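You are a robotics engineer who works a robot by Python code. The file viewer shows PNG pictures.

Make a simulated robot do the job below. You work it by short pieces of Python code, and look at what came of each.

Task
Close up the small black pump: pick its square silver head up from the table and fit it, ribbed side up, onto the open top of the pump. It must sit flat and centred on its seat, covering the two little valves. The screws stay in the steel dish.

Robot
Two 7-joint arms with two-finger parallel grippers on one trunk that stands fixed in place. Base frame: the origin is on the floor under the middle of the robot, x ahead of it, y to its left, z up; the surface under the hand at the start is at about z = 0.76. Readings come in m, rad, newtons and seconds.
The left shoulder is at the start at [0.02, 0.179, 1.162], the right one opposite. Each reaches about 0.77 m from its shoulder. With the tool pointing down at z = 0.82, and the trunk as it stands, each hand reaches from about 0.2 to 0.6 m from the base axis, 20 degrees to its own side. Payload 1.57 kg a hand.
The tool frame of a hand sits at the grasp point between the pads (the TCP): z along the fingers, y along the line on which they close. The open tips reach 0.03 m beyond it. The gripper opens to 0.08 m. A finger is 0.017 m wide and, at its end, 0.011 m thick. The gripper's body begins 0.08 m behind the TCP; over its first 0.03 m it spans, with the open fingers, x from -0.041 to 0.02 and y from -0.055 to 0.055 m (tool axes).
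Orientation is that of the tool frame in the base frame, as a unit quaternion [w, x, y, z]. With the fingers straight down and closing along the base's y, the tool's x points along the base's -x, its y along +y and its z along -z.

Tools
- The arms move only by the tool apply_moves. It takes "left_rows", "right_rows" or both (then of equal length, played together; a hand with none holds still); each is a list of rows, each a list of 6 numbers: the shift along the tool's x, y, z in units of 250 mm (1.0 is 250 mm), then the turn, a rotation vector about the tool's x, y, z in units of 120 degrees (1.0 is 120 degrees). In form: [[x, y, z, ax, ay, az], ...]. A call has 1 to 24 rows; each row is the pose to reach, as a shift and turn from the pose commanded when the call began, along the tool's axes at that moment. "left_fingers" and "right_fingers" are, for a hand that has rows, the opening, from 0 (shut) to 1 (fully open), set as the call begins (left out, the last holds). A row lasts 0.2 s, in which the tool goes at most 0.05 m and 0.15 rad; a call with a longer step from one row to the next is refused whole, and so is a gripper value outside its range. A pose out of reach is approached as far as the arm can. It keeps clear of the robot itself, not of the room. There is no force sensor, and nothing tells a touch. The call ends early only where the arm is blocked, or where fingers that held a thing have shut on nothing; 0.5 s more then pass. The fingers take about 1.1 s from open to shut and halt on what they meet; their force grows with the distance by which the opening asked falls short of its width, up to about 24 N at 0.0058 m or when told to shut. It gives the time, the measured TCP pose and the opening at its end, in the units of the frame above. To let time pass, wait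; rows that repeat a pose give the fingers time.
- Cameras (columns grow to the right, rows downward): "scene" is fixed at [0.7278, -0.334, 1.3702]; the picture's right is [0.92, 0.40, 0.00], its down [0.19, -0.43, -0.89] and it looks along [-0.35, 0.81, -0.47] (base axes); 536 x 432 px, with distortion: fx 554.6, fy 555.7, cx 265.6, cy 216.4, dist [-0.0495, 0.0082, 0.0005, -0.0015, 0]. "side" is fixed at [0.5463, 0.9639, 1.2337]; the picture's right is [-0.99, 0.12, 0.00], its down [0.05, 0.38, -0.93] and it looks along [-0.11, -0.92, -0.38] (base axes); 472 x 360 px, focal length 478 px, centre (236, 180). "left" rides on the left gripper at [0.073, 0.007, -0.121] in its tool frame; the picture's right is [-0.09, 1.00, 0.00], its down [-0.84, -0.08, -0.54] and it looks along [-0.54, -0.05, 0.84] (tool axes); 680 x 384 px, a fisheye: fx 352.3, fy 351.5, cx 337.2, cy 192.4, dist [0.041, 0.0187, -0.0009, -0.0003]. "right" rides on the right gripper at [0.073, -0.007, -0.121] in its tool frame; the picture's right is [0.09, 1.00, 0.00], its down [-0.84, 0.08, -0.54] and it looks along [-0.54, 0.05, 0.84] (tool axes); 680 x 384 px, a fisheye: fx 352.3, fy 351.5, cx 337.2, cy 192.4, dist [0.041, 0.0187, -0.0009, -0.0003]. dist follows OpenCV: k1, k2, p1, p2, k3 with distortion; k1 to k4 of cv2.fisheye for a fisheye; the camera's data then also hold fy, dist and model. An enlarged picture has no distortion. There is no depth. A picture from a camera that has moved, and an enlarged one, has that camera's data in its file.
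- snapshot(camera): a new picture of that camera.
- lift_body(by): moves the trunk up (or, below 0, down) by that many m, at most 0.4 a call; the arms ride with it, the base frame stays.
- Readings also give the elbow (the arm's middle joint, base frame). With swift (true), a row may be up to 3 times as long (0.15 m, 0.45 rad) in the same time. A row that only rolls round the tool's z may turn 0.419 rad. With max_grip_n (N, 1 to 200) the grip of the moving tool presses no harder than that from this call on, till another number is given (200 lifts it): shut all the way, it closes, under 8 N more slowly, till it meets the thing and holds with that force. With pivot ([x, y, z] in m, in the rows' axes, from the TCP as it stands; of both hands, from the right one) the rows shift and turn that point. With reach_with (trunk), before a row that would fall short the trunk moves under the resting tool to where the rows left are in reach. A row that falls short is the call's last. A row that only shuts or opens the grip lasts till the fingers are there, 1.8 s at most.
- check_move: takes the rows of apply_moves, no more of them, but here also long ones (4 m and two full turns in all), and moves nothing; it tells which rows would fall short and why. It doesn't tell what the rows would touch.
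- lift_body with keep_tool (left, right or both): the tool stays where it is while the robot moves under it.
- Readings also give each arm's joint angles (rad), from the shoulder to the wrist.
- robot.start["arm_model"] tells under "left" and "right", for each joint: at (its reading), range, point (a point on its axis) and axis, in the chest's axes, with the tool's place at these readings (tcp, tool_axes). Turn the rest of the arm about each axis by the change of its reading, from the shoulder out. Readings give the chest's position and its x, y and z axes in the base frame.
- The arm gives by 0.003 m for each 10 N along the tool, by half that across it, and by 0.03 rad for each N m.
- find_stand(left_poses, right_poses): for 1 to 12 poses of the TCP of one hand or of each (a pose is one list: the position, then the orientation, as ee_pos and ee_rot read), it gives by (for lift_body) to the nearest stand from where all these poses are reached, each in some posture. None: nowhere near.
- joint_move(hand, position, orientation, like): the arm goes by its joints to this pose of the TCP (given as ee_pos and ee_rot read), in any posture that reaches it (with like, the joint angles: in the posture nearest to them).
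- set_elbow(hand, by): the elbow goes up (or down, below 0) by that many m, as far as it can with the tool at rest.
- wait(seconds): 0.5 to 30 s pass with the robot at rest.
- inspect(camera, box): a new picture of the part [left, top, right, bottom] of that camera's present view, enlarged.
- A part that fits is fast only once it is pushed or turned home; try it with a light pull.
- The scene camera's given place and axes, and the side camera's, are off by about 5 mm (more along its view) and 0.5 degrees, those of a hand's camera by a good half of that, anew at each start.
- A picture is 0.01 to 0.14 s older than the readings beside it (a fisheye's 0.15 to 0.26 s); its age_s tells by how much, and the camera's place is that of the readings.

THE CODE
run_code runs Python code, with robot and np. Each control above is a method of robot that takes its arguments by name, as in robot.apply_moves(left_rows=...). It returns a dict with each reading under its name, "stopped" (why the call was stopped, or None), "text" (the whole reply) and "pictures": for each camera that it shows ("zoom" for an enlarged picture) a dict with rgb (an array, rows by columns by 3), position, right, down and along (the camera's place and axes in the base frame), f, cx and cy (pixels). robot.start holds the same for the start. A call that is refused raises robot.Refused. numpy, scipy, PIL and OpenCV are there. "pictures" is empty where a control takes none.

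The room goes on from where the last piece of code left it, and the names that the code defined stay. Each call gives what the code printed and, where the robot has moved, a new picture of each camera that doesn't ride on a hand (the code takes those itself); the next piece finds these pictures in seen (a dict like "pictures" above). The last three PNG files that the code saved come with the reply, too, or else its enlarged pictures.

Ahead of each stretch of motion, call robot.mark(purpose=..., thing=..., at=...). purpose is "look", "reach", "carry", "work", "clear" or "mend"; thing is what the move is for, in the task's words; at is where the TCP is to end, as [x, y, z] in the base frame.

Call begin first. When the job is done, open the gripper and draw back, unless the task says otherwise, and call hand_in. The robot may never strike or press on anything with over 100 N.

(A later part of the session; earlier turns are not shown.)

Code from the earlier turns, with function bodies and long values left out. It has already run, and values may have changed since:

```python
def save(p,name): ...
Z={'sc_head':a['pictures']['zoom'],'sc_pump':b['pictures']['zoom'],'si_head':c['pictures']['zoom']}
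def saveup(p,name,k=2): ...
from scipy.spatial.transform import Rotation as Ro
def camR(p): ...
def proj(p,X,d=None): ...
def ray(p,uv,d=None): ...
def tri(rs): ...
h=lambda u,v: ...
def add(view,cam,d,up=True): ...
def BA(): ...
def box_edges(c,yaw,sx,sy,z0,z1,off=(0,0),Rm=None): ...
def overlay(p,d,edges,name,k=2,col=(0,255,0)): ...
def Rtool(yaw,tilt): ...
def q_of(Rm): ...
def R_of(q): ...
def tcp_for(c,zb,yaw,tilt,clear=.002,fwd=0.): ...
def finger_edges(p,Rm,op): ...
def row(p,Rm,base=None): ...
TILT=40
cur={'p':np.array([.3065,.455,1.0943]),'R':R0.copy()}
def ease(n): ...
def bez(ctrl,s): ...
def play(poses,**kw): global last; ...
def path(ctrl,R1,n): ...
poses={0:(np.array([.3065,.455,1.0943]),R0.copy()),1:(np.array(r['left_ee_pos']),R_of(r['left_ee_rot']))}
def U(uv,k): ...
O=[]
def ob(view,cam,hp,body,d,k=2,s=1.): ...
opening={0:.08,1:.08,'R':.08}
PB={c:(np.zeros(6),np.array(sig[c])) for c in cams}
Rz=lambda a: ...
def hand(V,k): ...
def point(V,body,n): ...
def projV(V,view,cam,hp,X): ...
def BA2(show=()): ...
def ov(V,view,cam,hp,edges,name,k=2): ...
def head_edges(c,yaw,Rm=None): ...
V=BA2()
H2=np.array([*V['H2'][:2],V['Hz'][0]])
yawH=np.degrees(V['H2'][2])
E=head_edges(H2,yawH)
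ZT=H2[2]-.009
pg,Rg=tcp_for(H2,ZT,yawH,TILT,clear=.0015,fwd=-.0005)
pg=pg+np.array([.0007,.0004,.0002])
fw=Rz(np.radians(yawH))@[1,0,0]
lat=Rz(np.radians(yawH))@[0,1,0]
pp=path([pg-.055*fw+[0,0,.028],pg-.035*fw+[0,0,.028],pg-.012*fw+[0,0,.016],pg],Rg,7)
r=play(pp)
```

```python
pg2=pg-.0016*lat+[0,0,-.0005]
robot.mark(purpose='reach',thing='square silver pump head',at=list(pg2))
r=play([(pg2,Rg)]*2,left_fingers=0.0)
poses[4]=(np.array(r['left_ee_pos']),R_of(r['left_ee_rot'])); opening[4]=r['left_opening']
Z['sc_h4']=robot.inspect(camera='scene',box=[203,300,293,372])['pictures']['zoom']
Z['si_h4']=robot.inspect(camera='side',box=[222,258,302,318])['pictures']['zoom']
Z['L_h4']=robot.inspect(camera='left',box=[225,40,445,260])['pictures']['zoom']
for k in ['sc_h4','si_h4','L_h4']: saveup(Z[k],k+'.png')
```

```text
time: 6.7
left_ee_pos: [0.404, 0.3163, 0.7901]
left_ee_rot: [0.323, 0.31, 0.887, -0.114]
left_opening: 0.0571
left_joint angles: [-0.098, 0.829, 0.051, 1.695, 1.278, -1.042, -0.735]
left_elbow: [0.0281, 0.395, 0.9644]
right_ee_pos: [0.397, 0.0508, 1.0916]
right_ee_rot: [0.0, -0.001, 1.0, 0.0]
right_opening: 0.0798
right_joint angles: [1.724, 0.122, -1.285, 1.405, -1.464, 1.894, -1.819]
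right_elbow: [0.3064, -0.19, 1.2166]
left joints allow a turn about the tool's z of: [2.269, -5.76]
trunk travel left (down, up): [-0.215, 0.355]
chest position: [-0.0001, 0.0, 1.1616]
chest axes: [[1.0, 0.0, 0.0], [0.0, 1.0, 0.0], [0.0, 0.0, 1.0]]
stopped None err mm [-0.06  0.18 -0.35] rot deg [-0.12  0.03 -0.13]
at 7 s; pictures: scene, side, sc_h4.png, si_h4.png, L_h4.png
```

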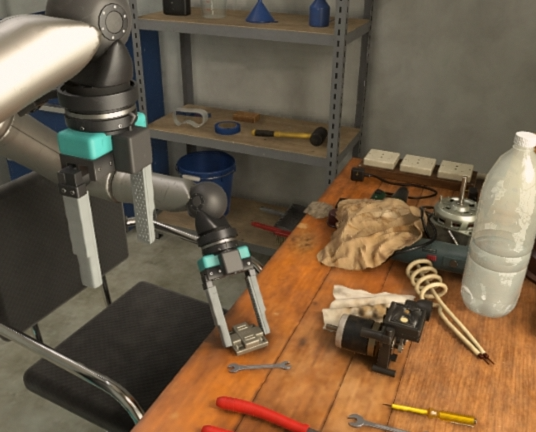

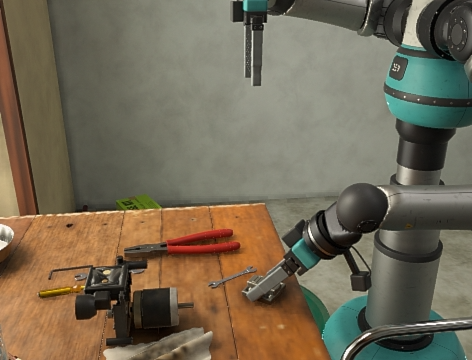

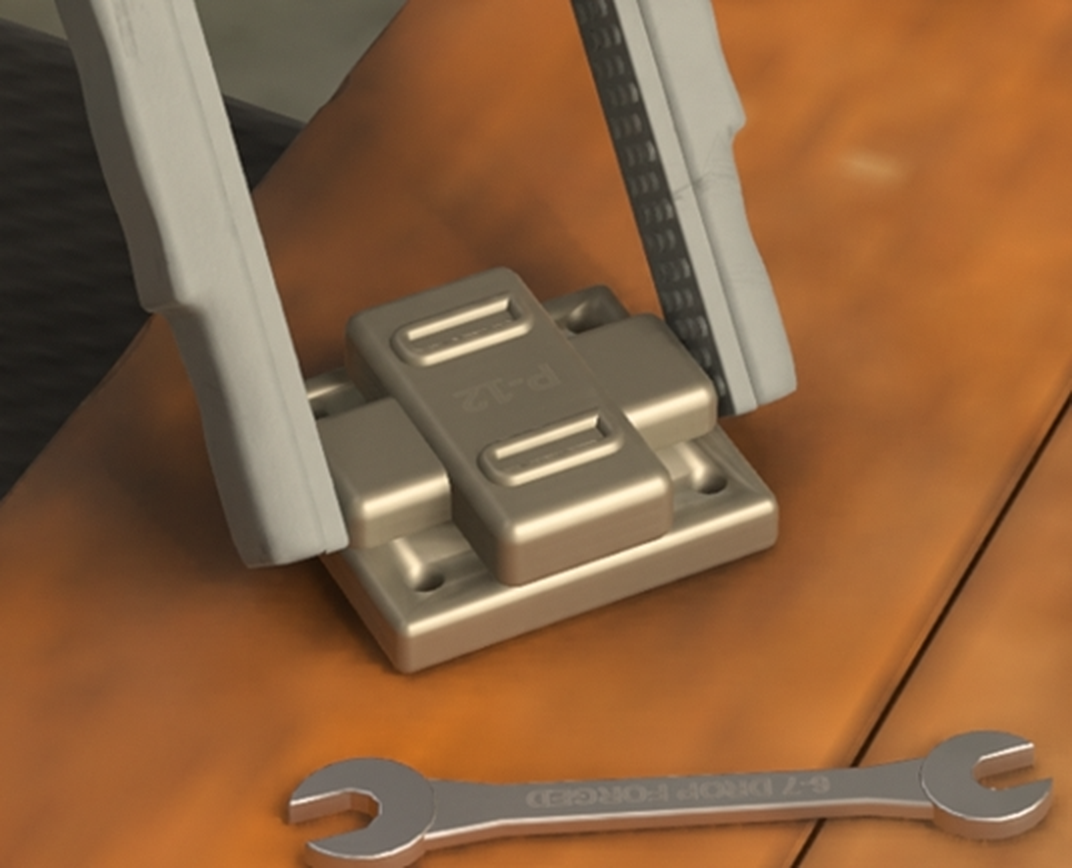

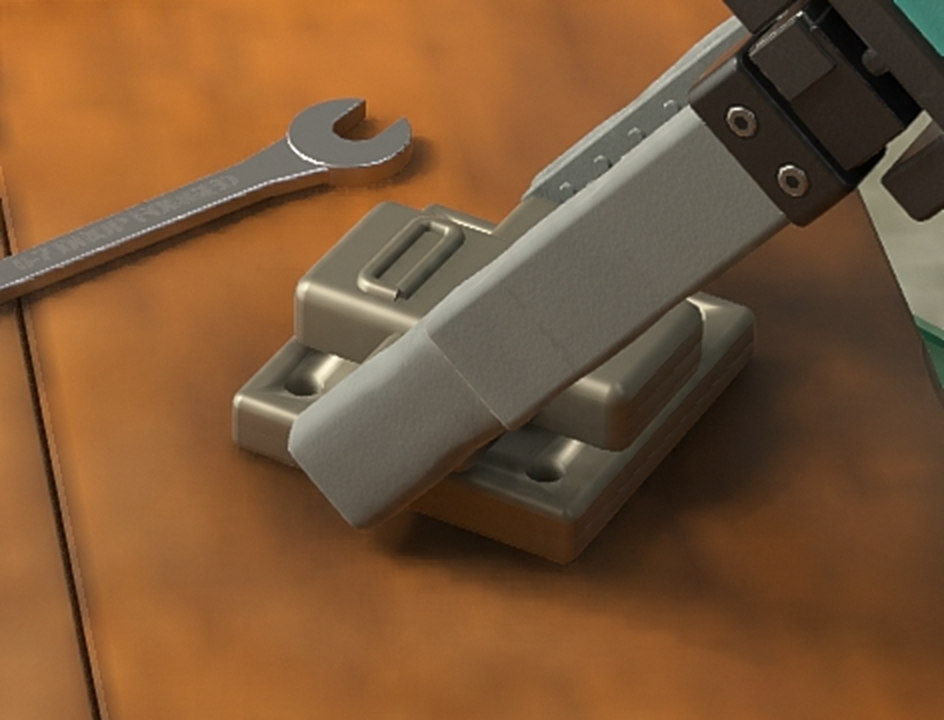

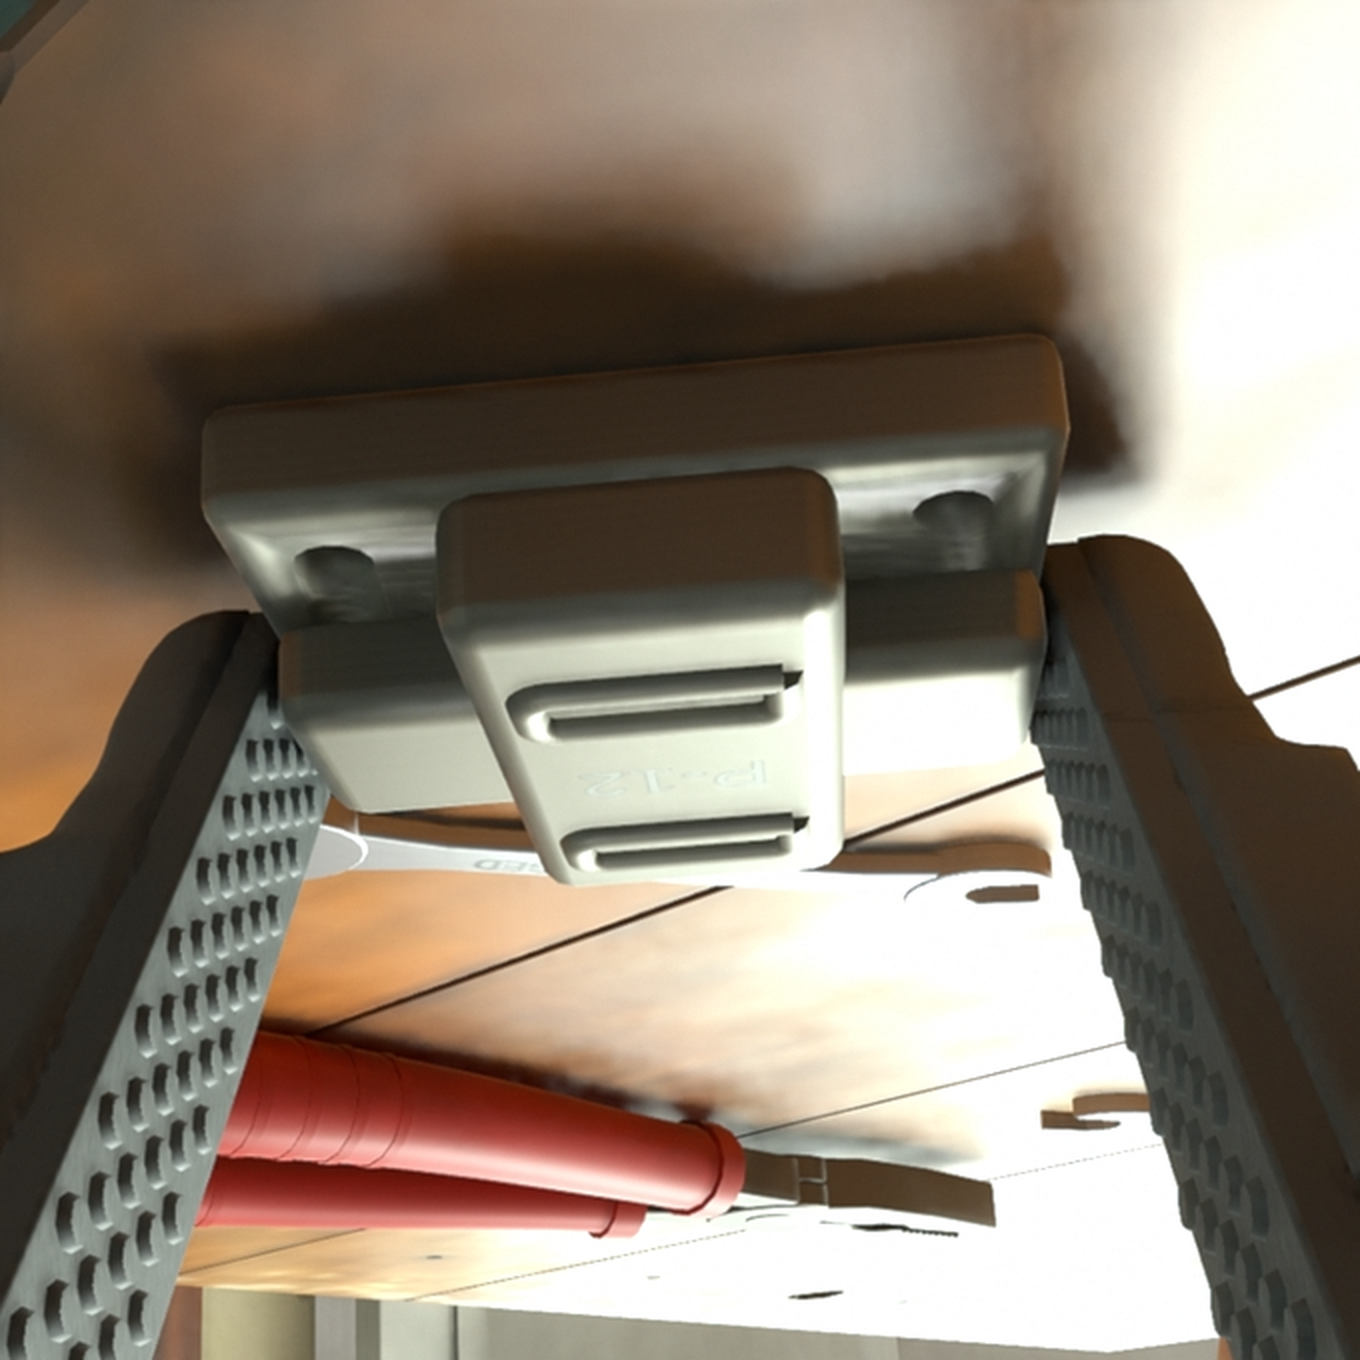

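```python
for k in (3,4): PB['hp%d'%k]=PB['hp1']
PB['H4']=(V['H2'].copy(),None)
ob('sc_h4','sc',4,'H4',dict(D=(427,579),C=(709,482)))
ob('si_h4','si',4,'H4',dict(C=(304,384),B=(546,470)))
ob('L_h4','L',4,'H4',dict(A=(334,564),B=(953,510)),s=1.5)
ob('L_h3','L',3,'H2',dict(A=(328,557),B=(947,504)),s=1.5)
ob('L_h3','L',3,'F3',{'+-':(150,622),'--':(199,802),'++':(1181,533),'-+':(1172,724)},s=1.5)
ob('sc_h3','sc',3,'F3',{'--':(287,565),'++':(784,391),'-+':(822,386)})
V=BA2(show=['H4','Hz','S','fing','hp3','hp4','L'])
p4,R4=hand(V,4); H4=np.array([*V['H4'][:2],V['Hz'][0]])
h_in=R4.T@(H4-p4); hR_in=R4.T@Rz(V['H4'][2]); print(h_in)
def place_pose(dz,dxy=(0,0)):
    Rm=Rz(V['S'][3])@hR_in.T
    return V['S'][:3]+[dxy[0],dxy[1],.009+dz]-Rm@h_in,Rm
pa,Ra=place_pose(.012)
pp=path([cur['p']+[0,0,.09],cur['p']+[.03,.01,.17],pa+[-.04,-.005,.055],pa],Ra,13)
for p,Rm in pp: print((p+Rm@h_in-[0,0,.009]).round(3))
print(robot.check_move(left_rows=[row(*x) for x in pp])['text'])
robot.mark(purpose='carry',thing='square silver pump head',at=list(pa))
r=play(pp)
poses[5]=(np.array(r['left_ee_pos']),R_of(r['left_ee_rot'])); opening[5]=r['left_opening']
def look(i):
    Z['sc_%d'%i]=robot.inspect(camera='scene',box=[360,272,450,344])['pictures']['zoom']
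    Z['si_%d'%i]=robot.inspect(camera='side',box=[68,242,148,302])['pictures']['zoom']
    Z['L_%d'%i]=robot.inspect(camera='left',box=[225,40,445,260])['pictures']['zoom']
    for k in ['sc_%d'%i,'si_%d'%i]: saveup(Z[k],k+'.png',3)
    saveup(Z['L_%d'%i],'L_%d.png'%i)
look(5)
```

```text
cost 60.74375671007633
H4 [ 0.4139  0.3084 -0.6719] +- [0.0005 0.0005 0.0065]
Hz [0.7702] +- [0.0008]
S [ 0.6555  0.3668  0.8507 -0.0014] +- [0.0007 0.0006 0.0007 0.0032]
fing [0.0082 0.0007 0.0286] +- [0.0001 0.0001 0.0009]
hp3 [-0.0004 -0.0006 -0.0001  0.      0.0002 -0.0012] +- [0.0003 0.0003 0.0003 0.0019 0.0019 0.0019]
hp4 [-0.0006 -0.0007 -0.0004 -0.0002  0.0001  0.    ] +- [0.0004 0.0004 0.0003 0.002  0.002  0.002 ]
L [ 0.0033  0.0037  0.0025 -0.0002 -0.0013 -0.0007] +- [0.0004 0.0007 0.0008 0.0021 0.002  0.0015]
res sc_head H0 D [-1.8  1.2]
res L_f1 F1 -- [-1.6 -0. ]
res L_f1 F1 ++ [-1.9  1.1]
res L_f1 F1 -+ [-1.8  0. ]
res sc_1 F1 -- [ 0.6 -1.5]
res L_h2 F2 +- [-2.   0.5]
res L_h3 F3 +- [ 3.6 -1.2]
res L_h3 F3 -- [ 2.5 -1.2]
res L_h3 F3 ++ [ 1.9 -0.2]
res L_h3 F3 -+ [ 2.  -0.7]
res sc_h3 F3 -- [ 1.7 -0.4]
res sc_h3 F3 -+ [ 1.6 -0.6]
[0.00284296 0.0009867  0.02313061]
[0.415 0.309 0.768]
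[0.416 0.31  0.785]
[0.419 0.311 0.809]
[0.429 0.314 0.837]
[0.447 0.319 0.864]
[0.475 0.327 0.886]
[0.511 0.336 0.899]
[0.552 0.345 0.903]
[0.591 0.354 0.898]
[0.622 0.36  0.887]
[0.642 0.364 0.876]
[0.653 0.366 0.866]
[0.656 0.367 0.863]
every row is in reach
time: 9.7
left_ee_pos: [0.6429, 0.3638, 0.8902]
left_ee_rot: [0.343, 0.003, 0.939, 0.001]
left_opening: 0.0571
left_joint angles: [0.942, 0.532, -0.353, 0.845, 0.691, -1.033, -0.14]
left_elbow: [0.2428, 0.3192, 1.0341]
right_ee_pos: [0.397, 0.0509, 1.0916]
right_ee_rot: [0.0, -0.001, 1.0, 0.0]
right_opening: 0.0798
right_joint angles: [1.724, 0.122, -1.285, 1.405, -1.464, 1.894, -1.819]
right_elbow: [0.3064, -0.19, 1.2166]
left joints allow a turn about the tool's z of: [2.967, -3.84]
trunk travel left (down, up): [-0.215, 0.355]
chest position: [0.0, 0.0001, 1.1616]
chest axes: [[1.0, 0.0, -0.0001], [0.0, 1.0, -0.0001], [0.0001, 0.0001, 1.0]]
stopped None err mm [ 0.08 -2.11 -1.  ] rot deg [ 0.35 -0.07 -0.13]
at 10 s; pictures: scene, side, sc_5.png, si_5.png, L_5.png
```

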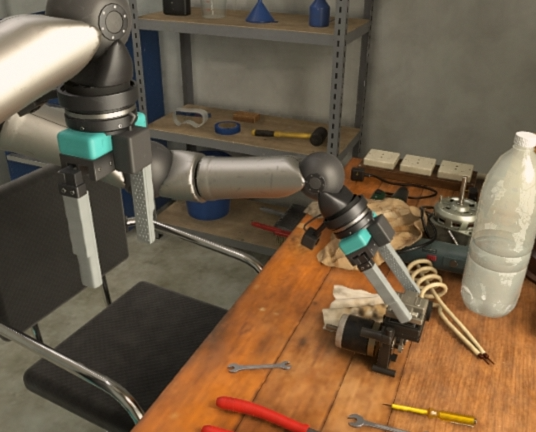

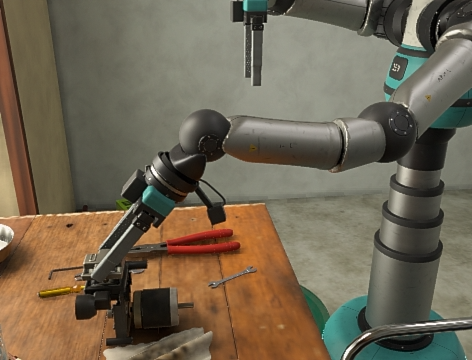

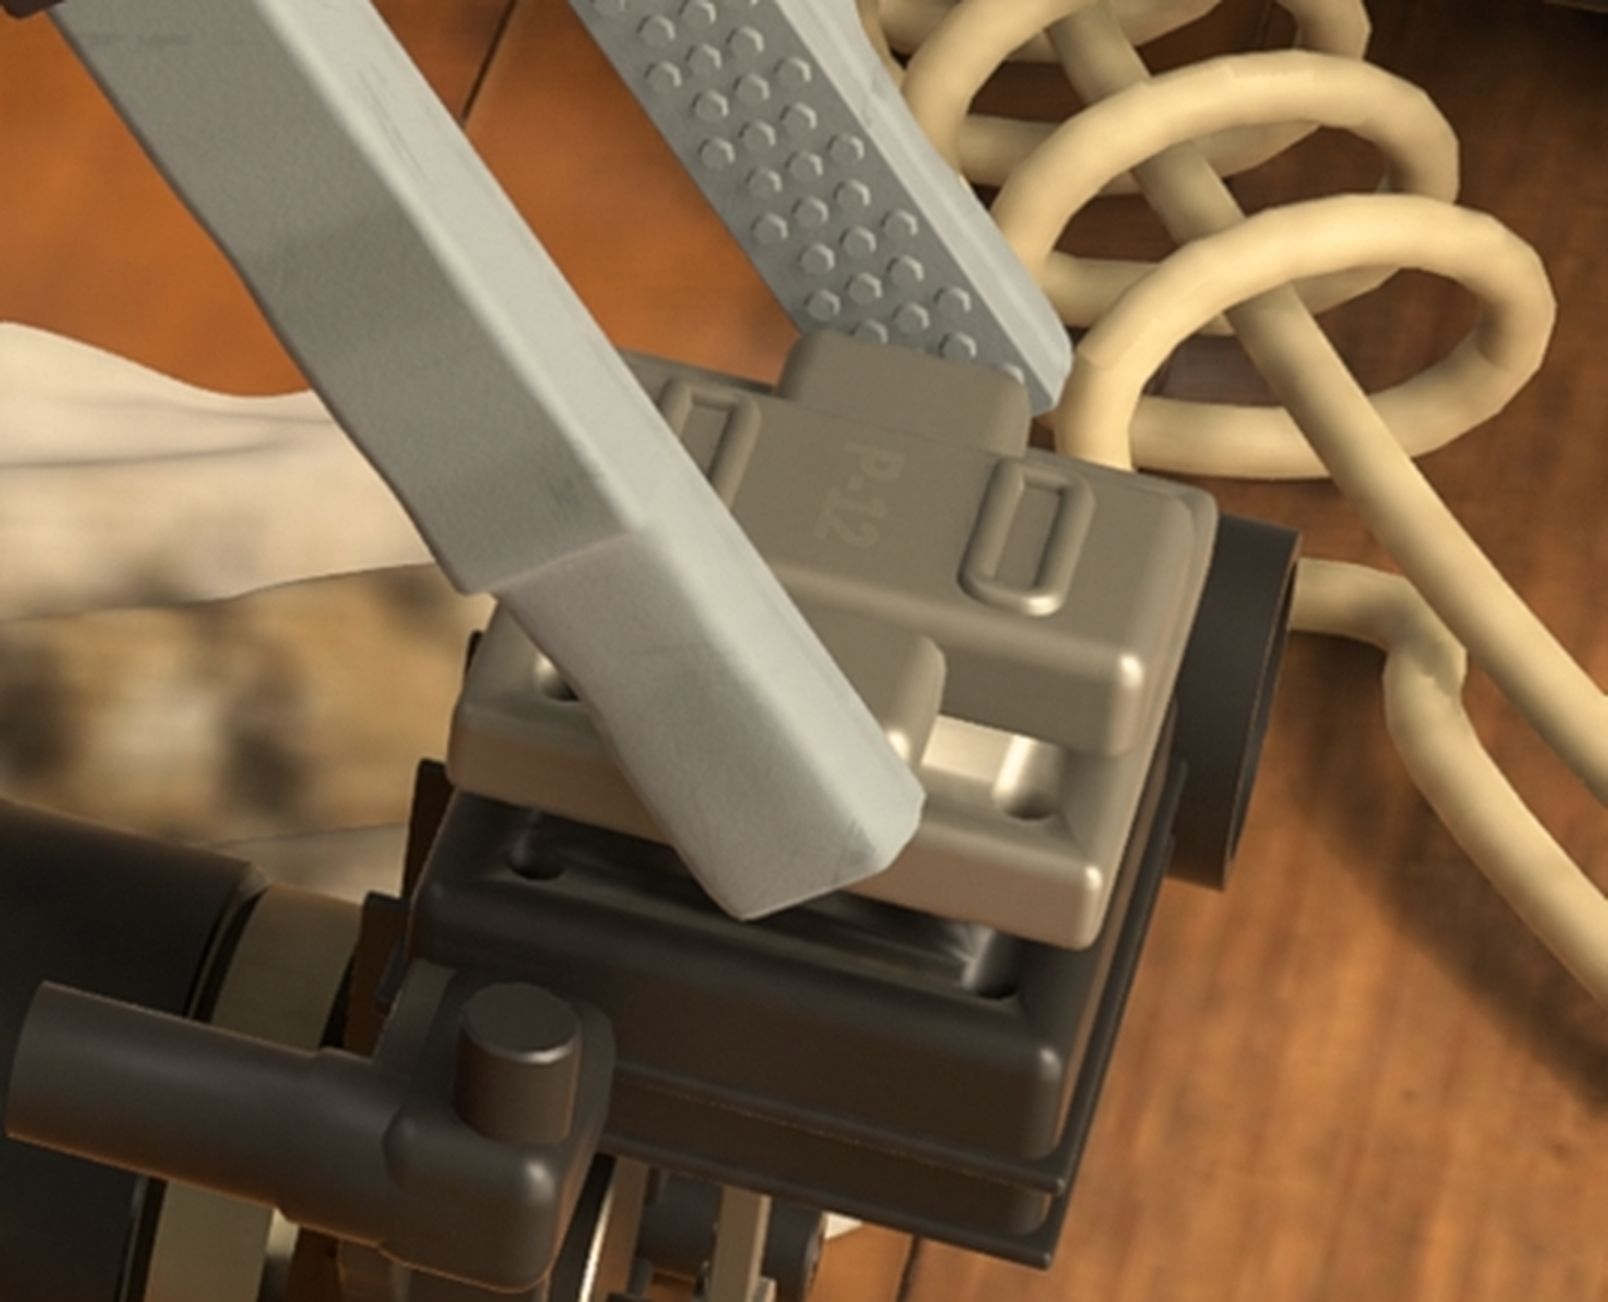

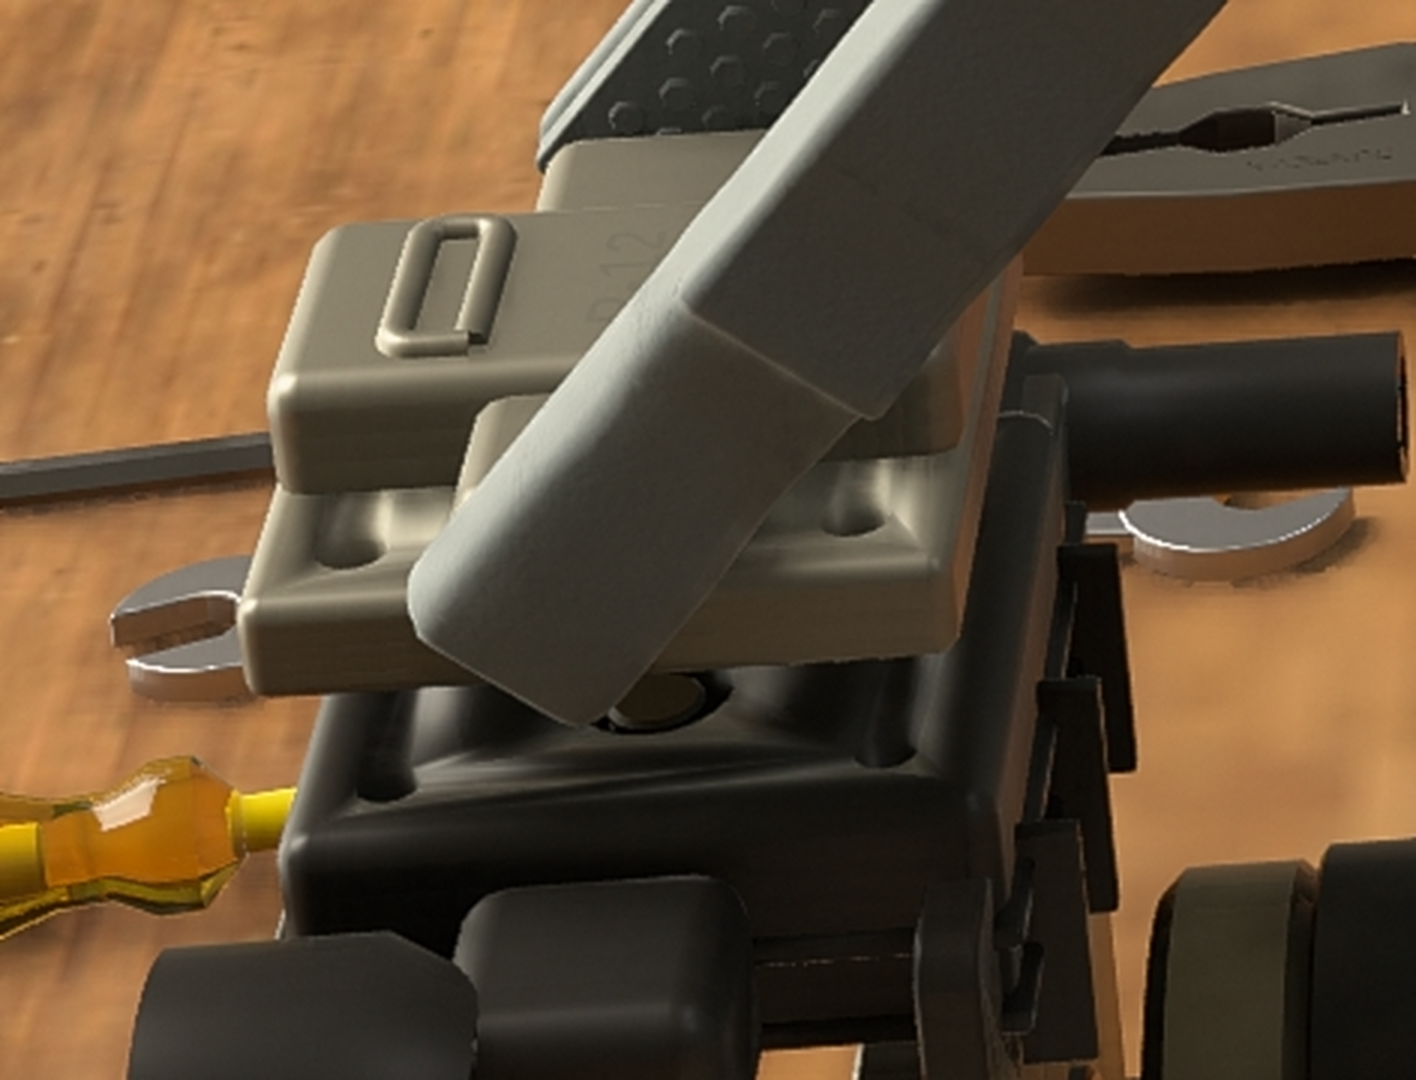

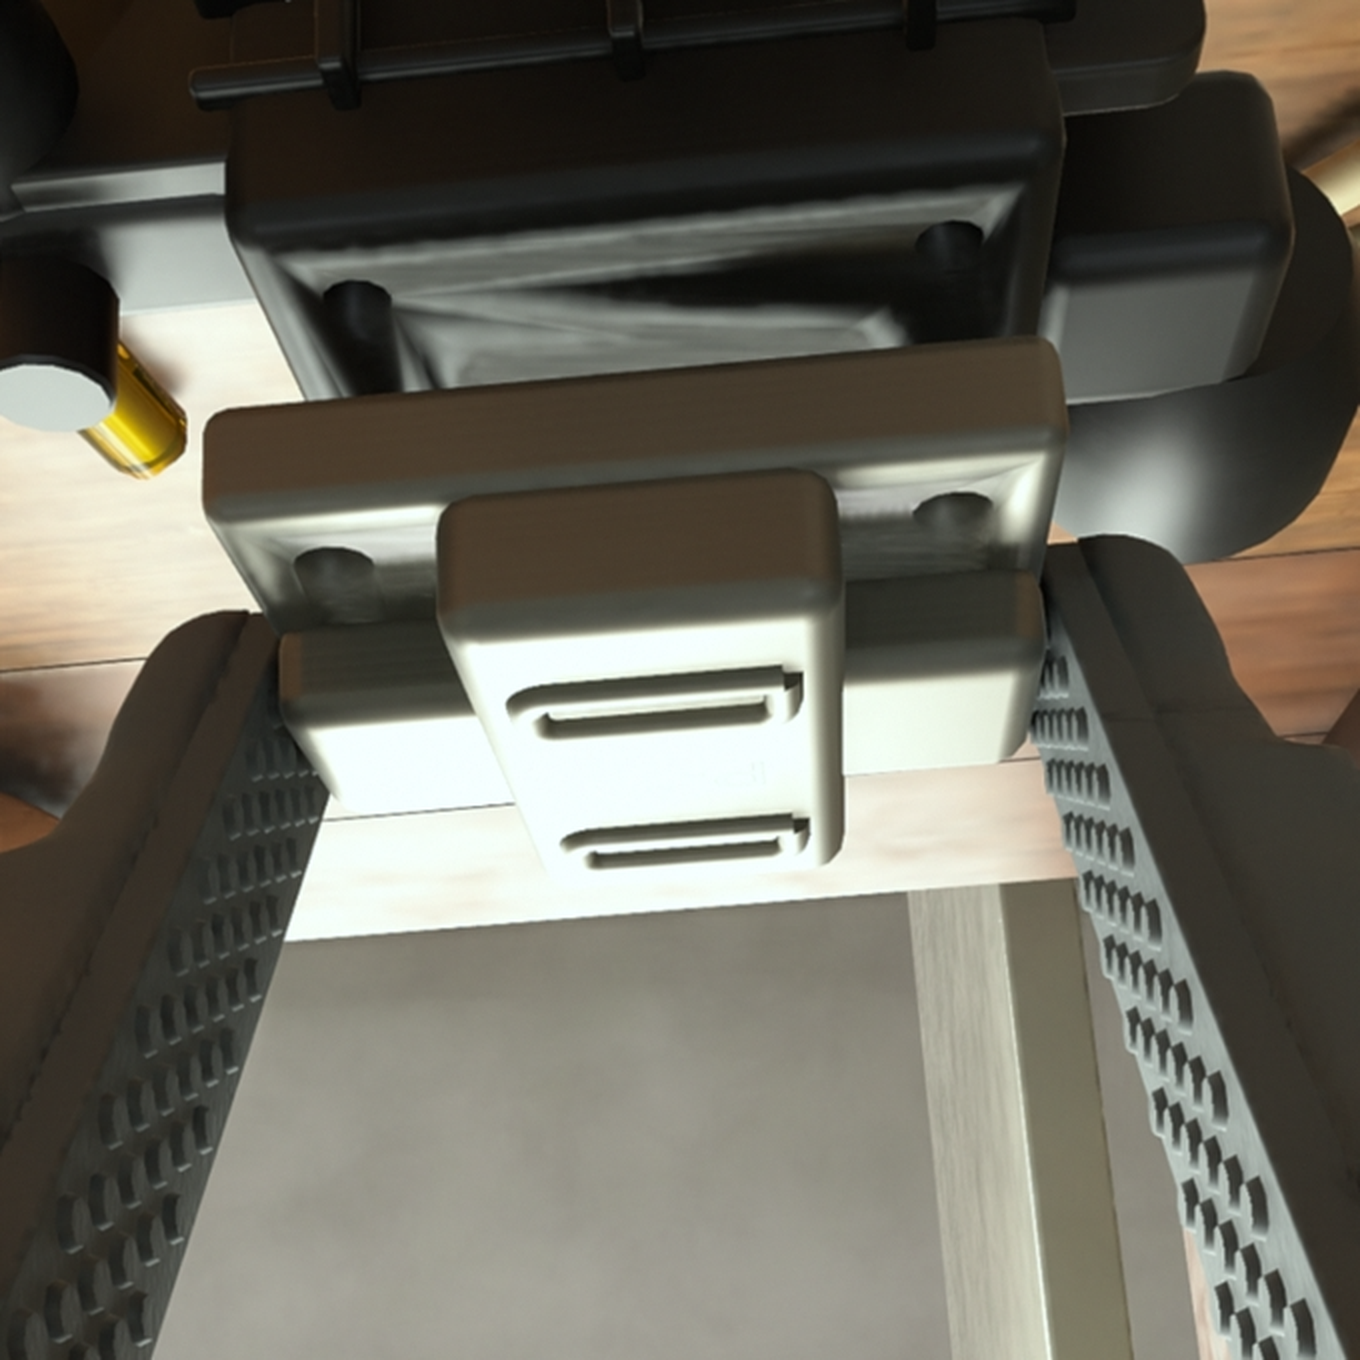

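```python
PB['hp5']=PB['hp1']
p5,R5=poses[5]
PB['G5']=(np.concatenate([p5+R5@h_in,Ro.from_matrix(R5@hR_in).as_rotvec()]),np.array([.003]*3+[.01]*3))
ob('sc_5','sc',5,'G5',dict(D=(1028,802),A=(566,684)),3); ob('sc_5','sc',5,'S',dict(p1=(536,865),p4=(991,982),post=(520,1022)),3)
ob('si_5','si',5,'G5',dict(C=(350,551),B=(854,519)),3); ob('si_5','si',5,'S',dict(p3=(385,786),p2=(884,752)),3)
ob('L_5','L',5,'G5',dict(A=(334,565),B=(952,511))); ob('L_5','L',5,'S',dict(p1=(357,301),p2=(948,242)))
V=BA2(show=['G5','S','hp5','L'])
print('predicted',PB['G5'][0].round(4))
print('head - seat mm',((V['G5'][:3]-V['S'][:3]-[0,0,.009])*1e3).round(2),'rot deg',np.degrees(V['G5'][3:]-[0,0,V['S'][3]]).round(2))
def both(V,g):
    return box_edges(V[g][:3],0,.053,.058,-.009,0,Rm=Ro.from_rotvec(V[g][3:]).as_matrix())+[e+((255,0,255),) for e in box_edges(V['S'][:3],np.degrees(V['S'][3]),.053,.058,-.012,0)]
E=both(V,'G5')
ov(V,'L_5','L',5,E,'o1.png'); ov(V,'sc_5','sc',5,E,'o2.png',3); ov(V,'si_5','si',5,E,'o3.png',3)
```

```text
cost 71.16710581298611
G5 [ 0.6555  0.3656  0.8712  0.0029  0.0063 -0.004 ] +- [0.0006 0.0004 0.0006 0.0047 0.0056 0.0048]
S [ 0.6548  0.3675  0.8507 -0.0009] +- [0.0006 0.0004 0.0006 0.0027]
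hp5 [ 0.0006 -0.0006  0.     -0.0003 -0.0007 -0.    ] +- [0.0004 0.0004 0.0004 0.0018 0.002  0.0019]
L [ 0.0031  0.0039  0.0025  0.0001 -0.0005 -0.0012] +- [0.0003 0.0006 0.0007 0.002  0.0019 0.0014]
res sc_head H0 D [-1.8  1.3]
res L_f1 F1 -- [-1.6 -0.1]
res L_f1 F1 ++ [-1.8  1.2]
res L_f1 F1 -+ [-1.6  0.2]
res sc_1 F1 -- [ 0.7 -1.6]
res L_h2 F2 +- [-2.   0.4]
res L_h3 F3 +- [ 3.6 -1.3]
res L_h3 F3 -- [ 2.4 -1.2]
res L_h3 F3 ++ [ 2.1 -0.1]
res L_h3 F3 -+ [ 2.1 -0.6]
res sc_h3 F3 -- [ 1.8 -0.4]
res sc_h3 F3 -+ [ 1.5 -0.5]
predicted [ 0.6556  0.3648  0.8707  0.0061 -0.0013 -0.0037]
head - seat mm [ 0.7  -1.92 11.52] rot deg [ 0.17  0.36 -0.17]
at 10 s; pictures: o1.png, o2.png, o3.png
```

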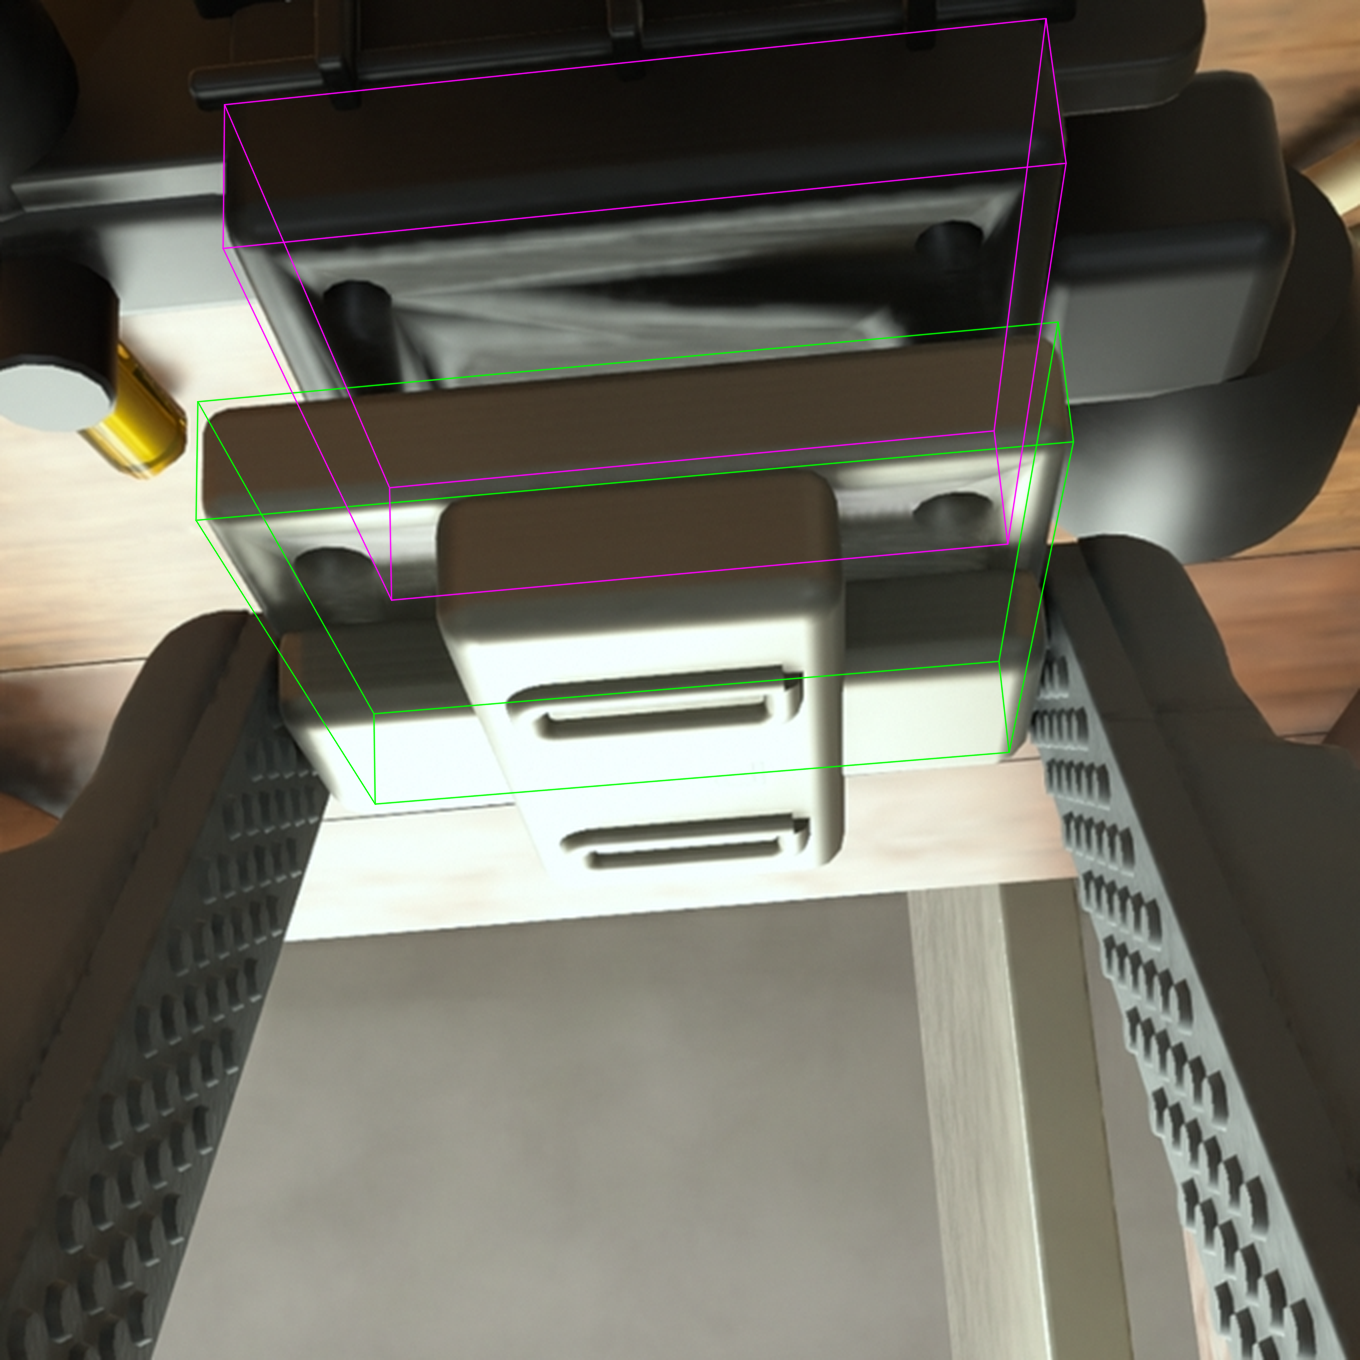

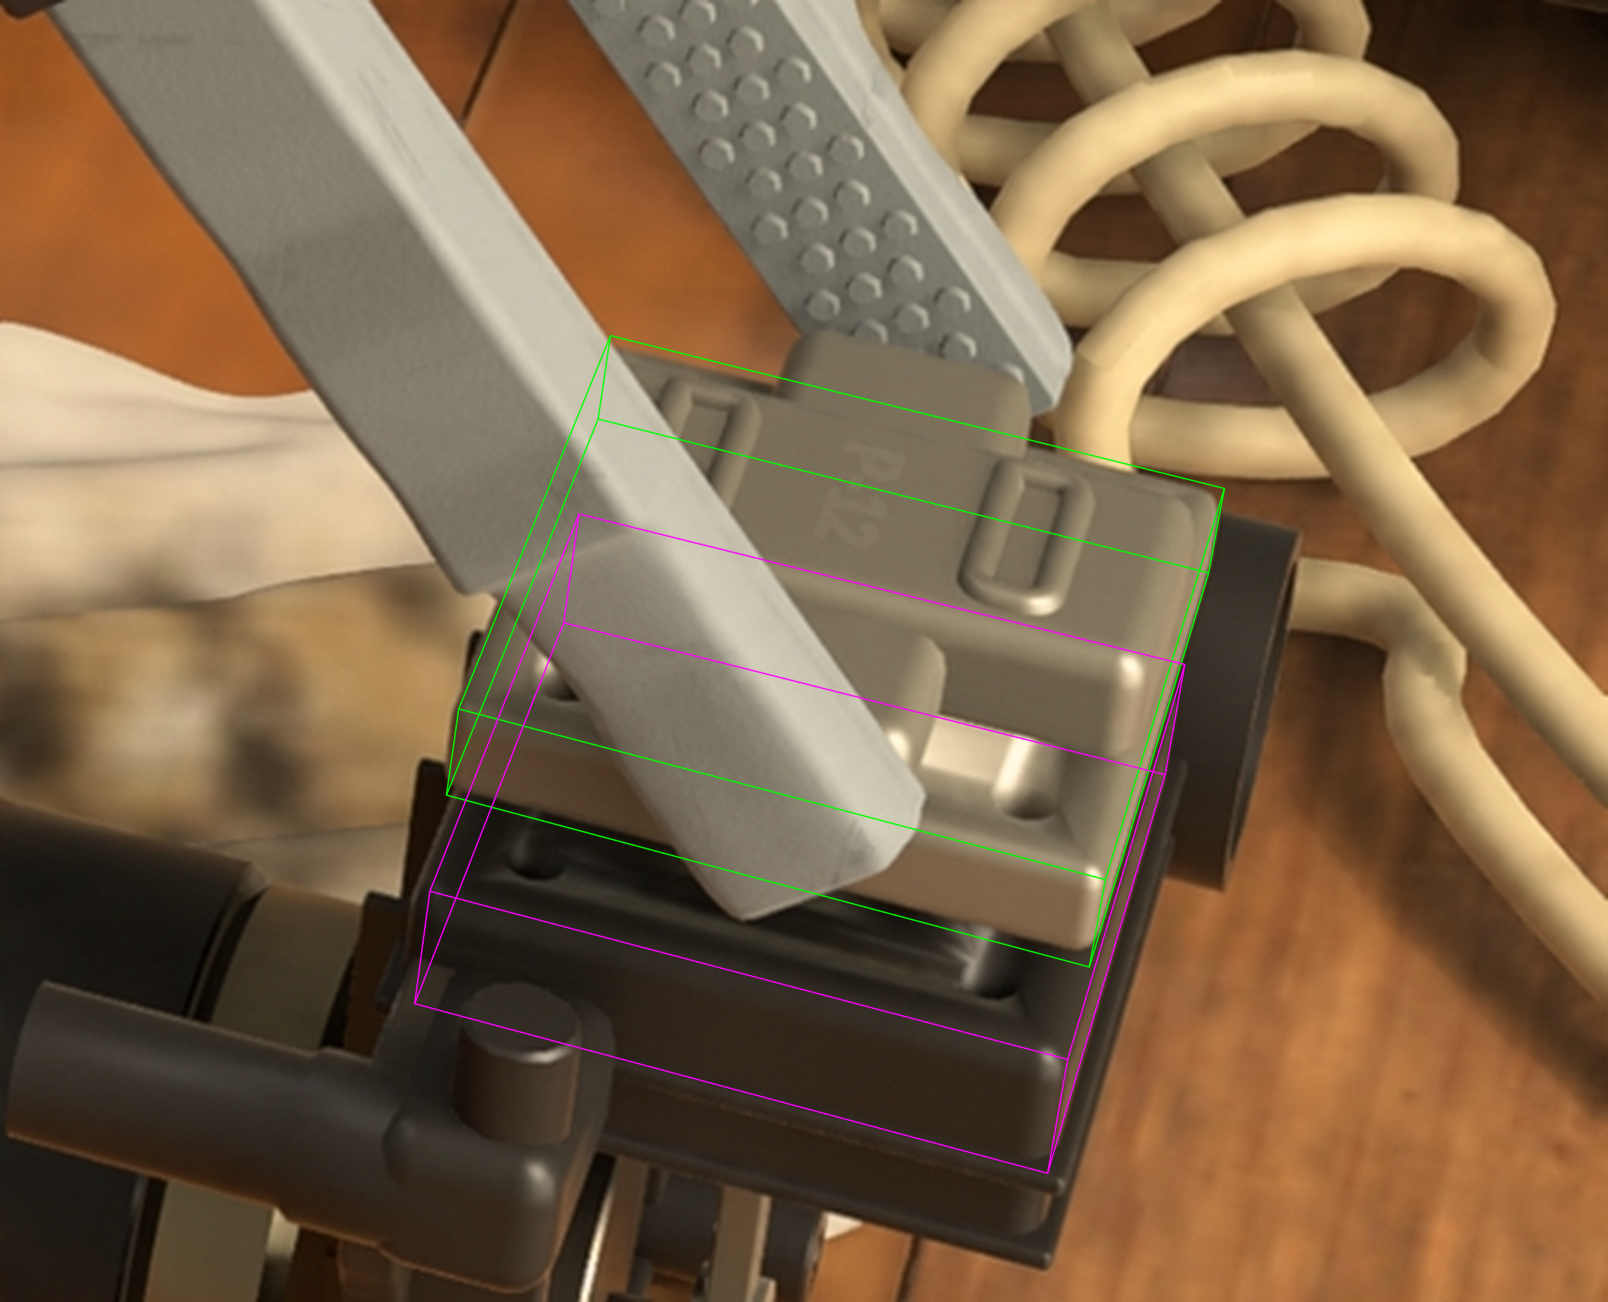

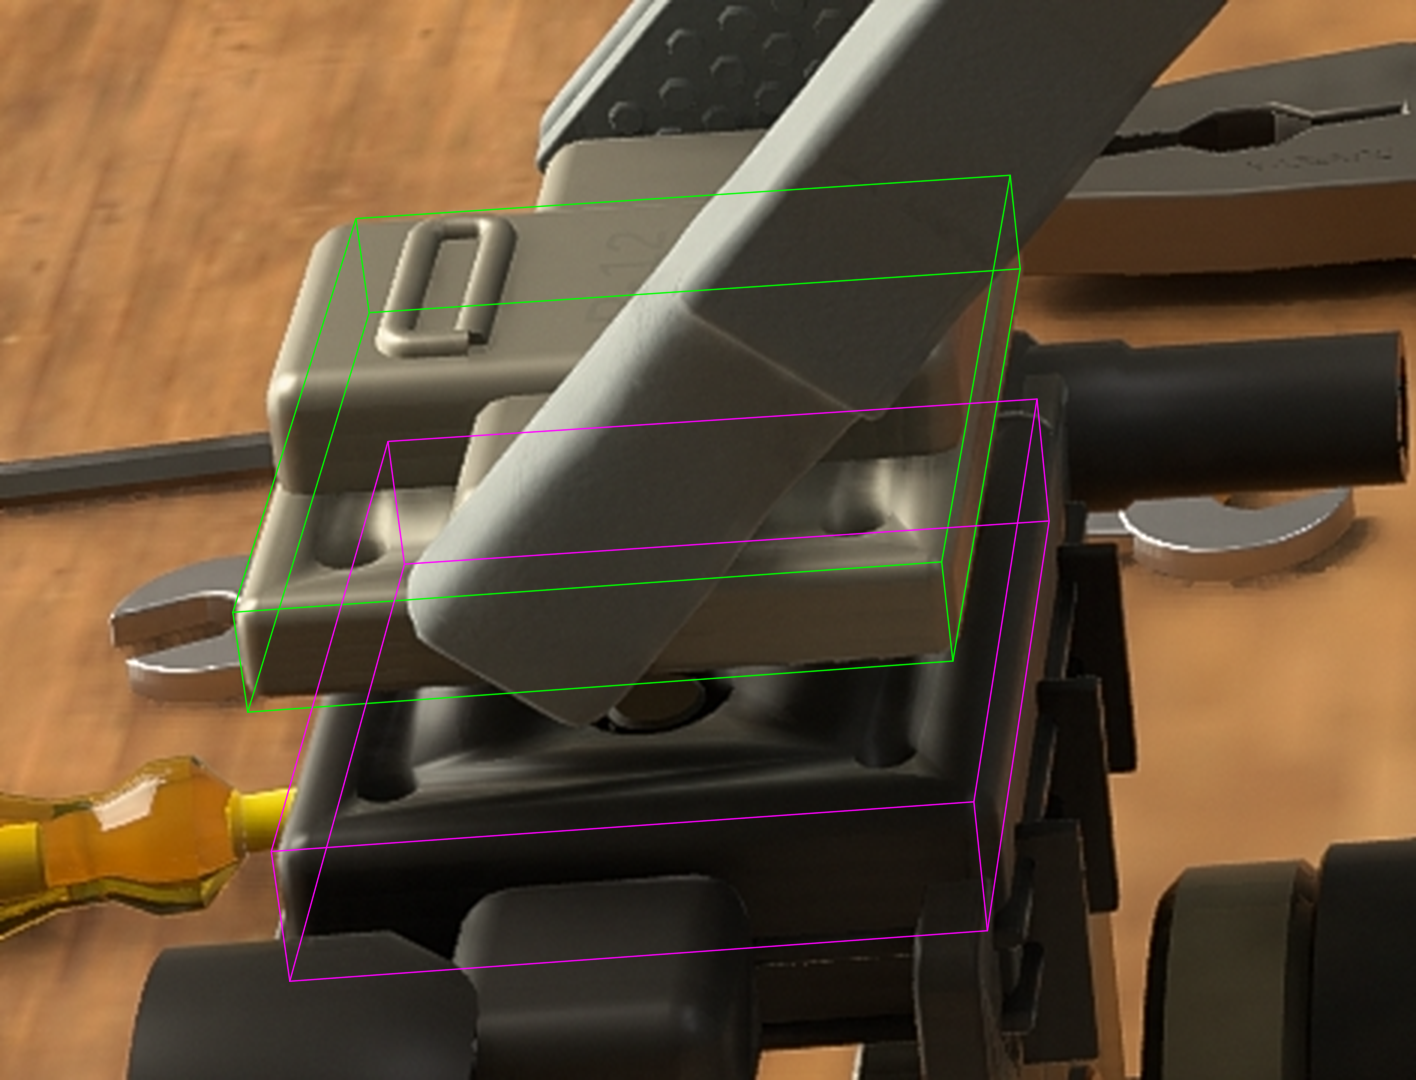

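```python
pb=cur['p']+[-.0007,.0011,-.0102]
robot.mark(purpose='carry',thing='square silver pump head',at=list(pb))
r=play(path([pb],cur['R'],3))
poses[6]=(np.array(r['left_ee_pos']),R_of(r['left_ee_rot'])); opening[6]=r['left_opening']
look(6)
```

```text
time: 10.8
left_ee_pos: [0.6417, 0.3662, 0.8802]
left_ee_rot: [0.342, 0.002, 0.94, 0.0]
left_opening: 0.0571
left_joint angles: [0.929, 0.531, -0.351, 0.834, 0.695, -1.011, -0.15]
left_elbow: [0.2416, 0.3153, 1.0285]
right_ee_pos: [0.397, 0.0509, 1.0916]
right_ee_rot: [0.0, -0.001, 1.0, 0.0]
right_opening: 0.0798
right_joint angles: [1.724, 0.122, -1.285, 1.405, -1.464, 1.894, -1.819]
right_elbow: [0.3064, -0.19, 1.2166]
left joints allow a turn about the tool's z of: [2.967, -3.84]
trunk travel left (down, up): [-0.215, 0.355]
chest position: [0.0, 0.0, 1.1616]
chest axes: [[1.0, 0.0, -0.0001], [0.0, 1.0, 0.0], [0.0001, 0.0, 1.0]]
stopped None err mm [-0.42 -0.81 -0.8 ] rot deg [ 0.2   0.07 -0.06]
at 11 s; pictures: scene, side, sc_6.png, si_6.png, L_6.png
```

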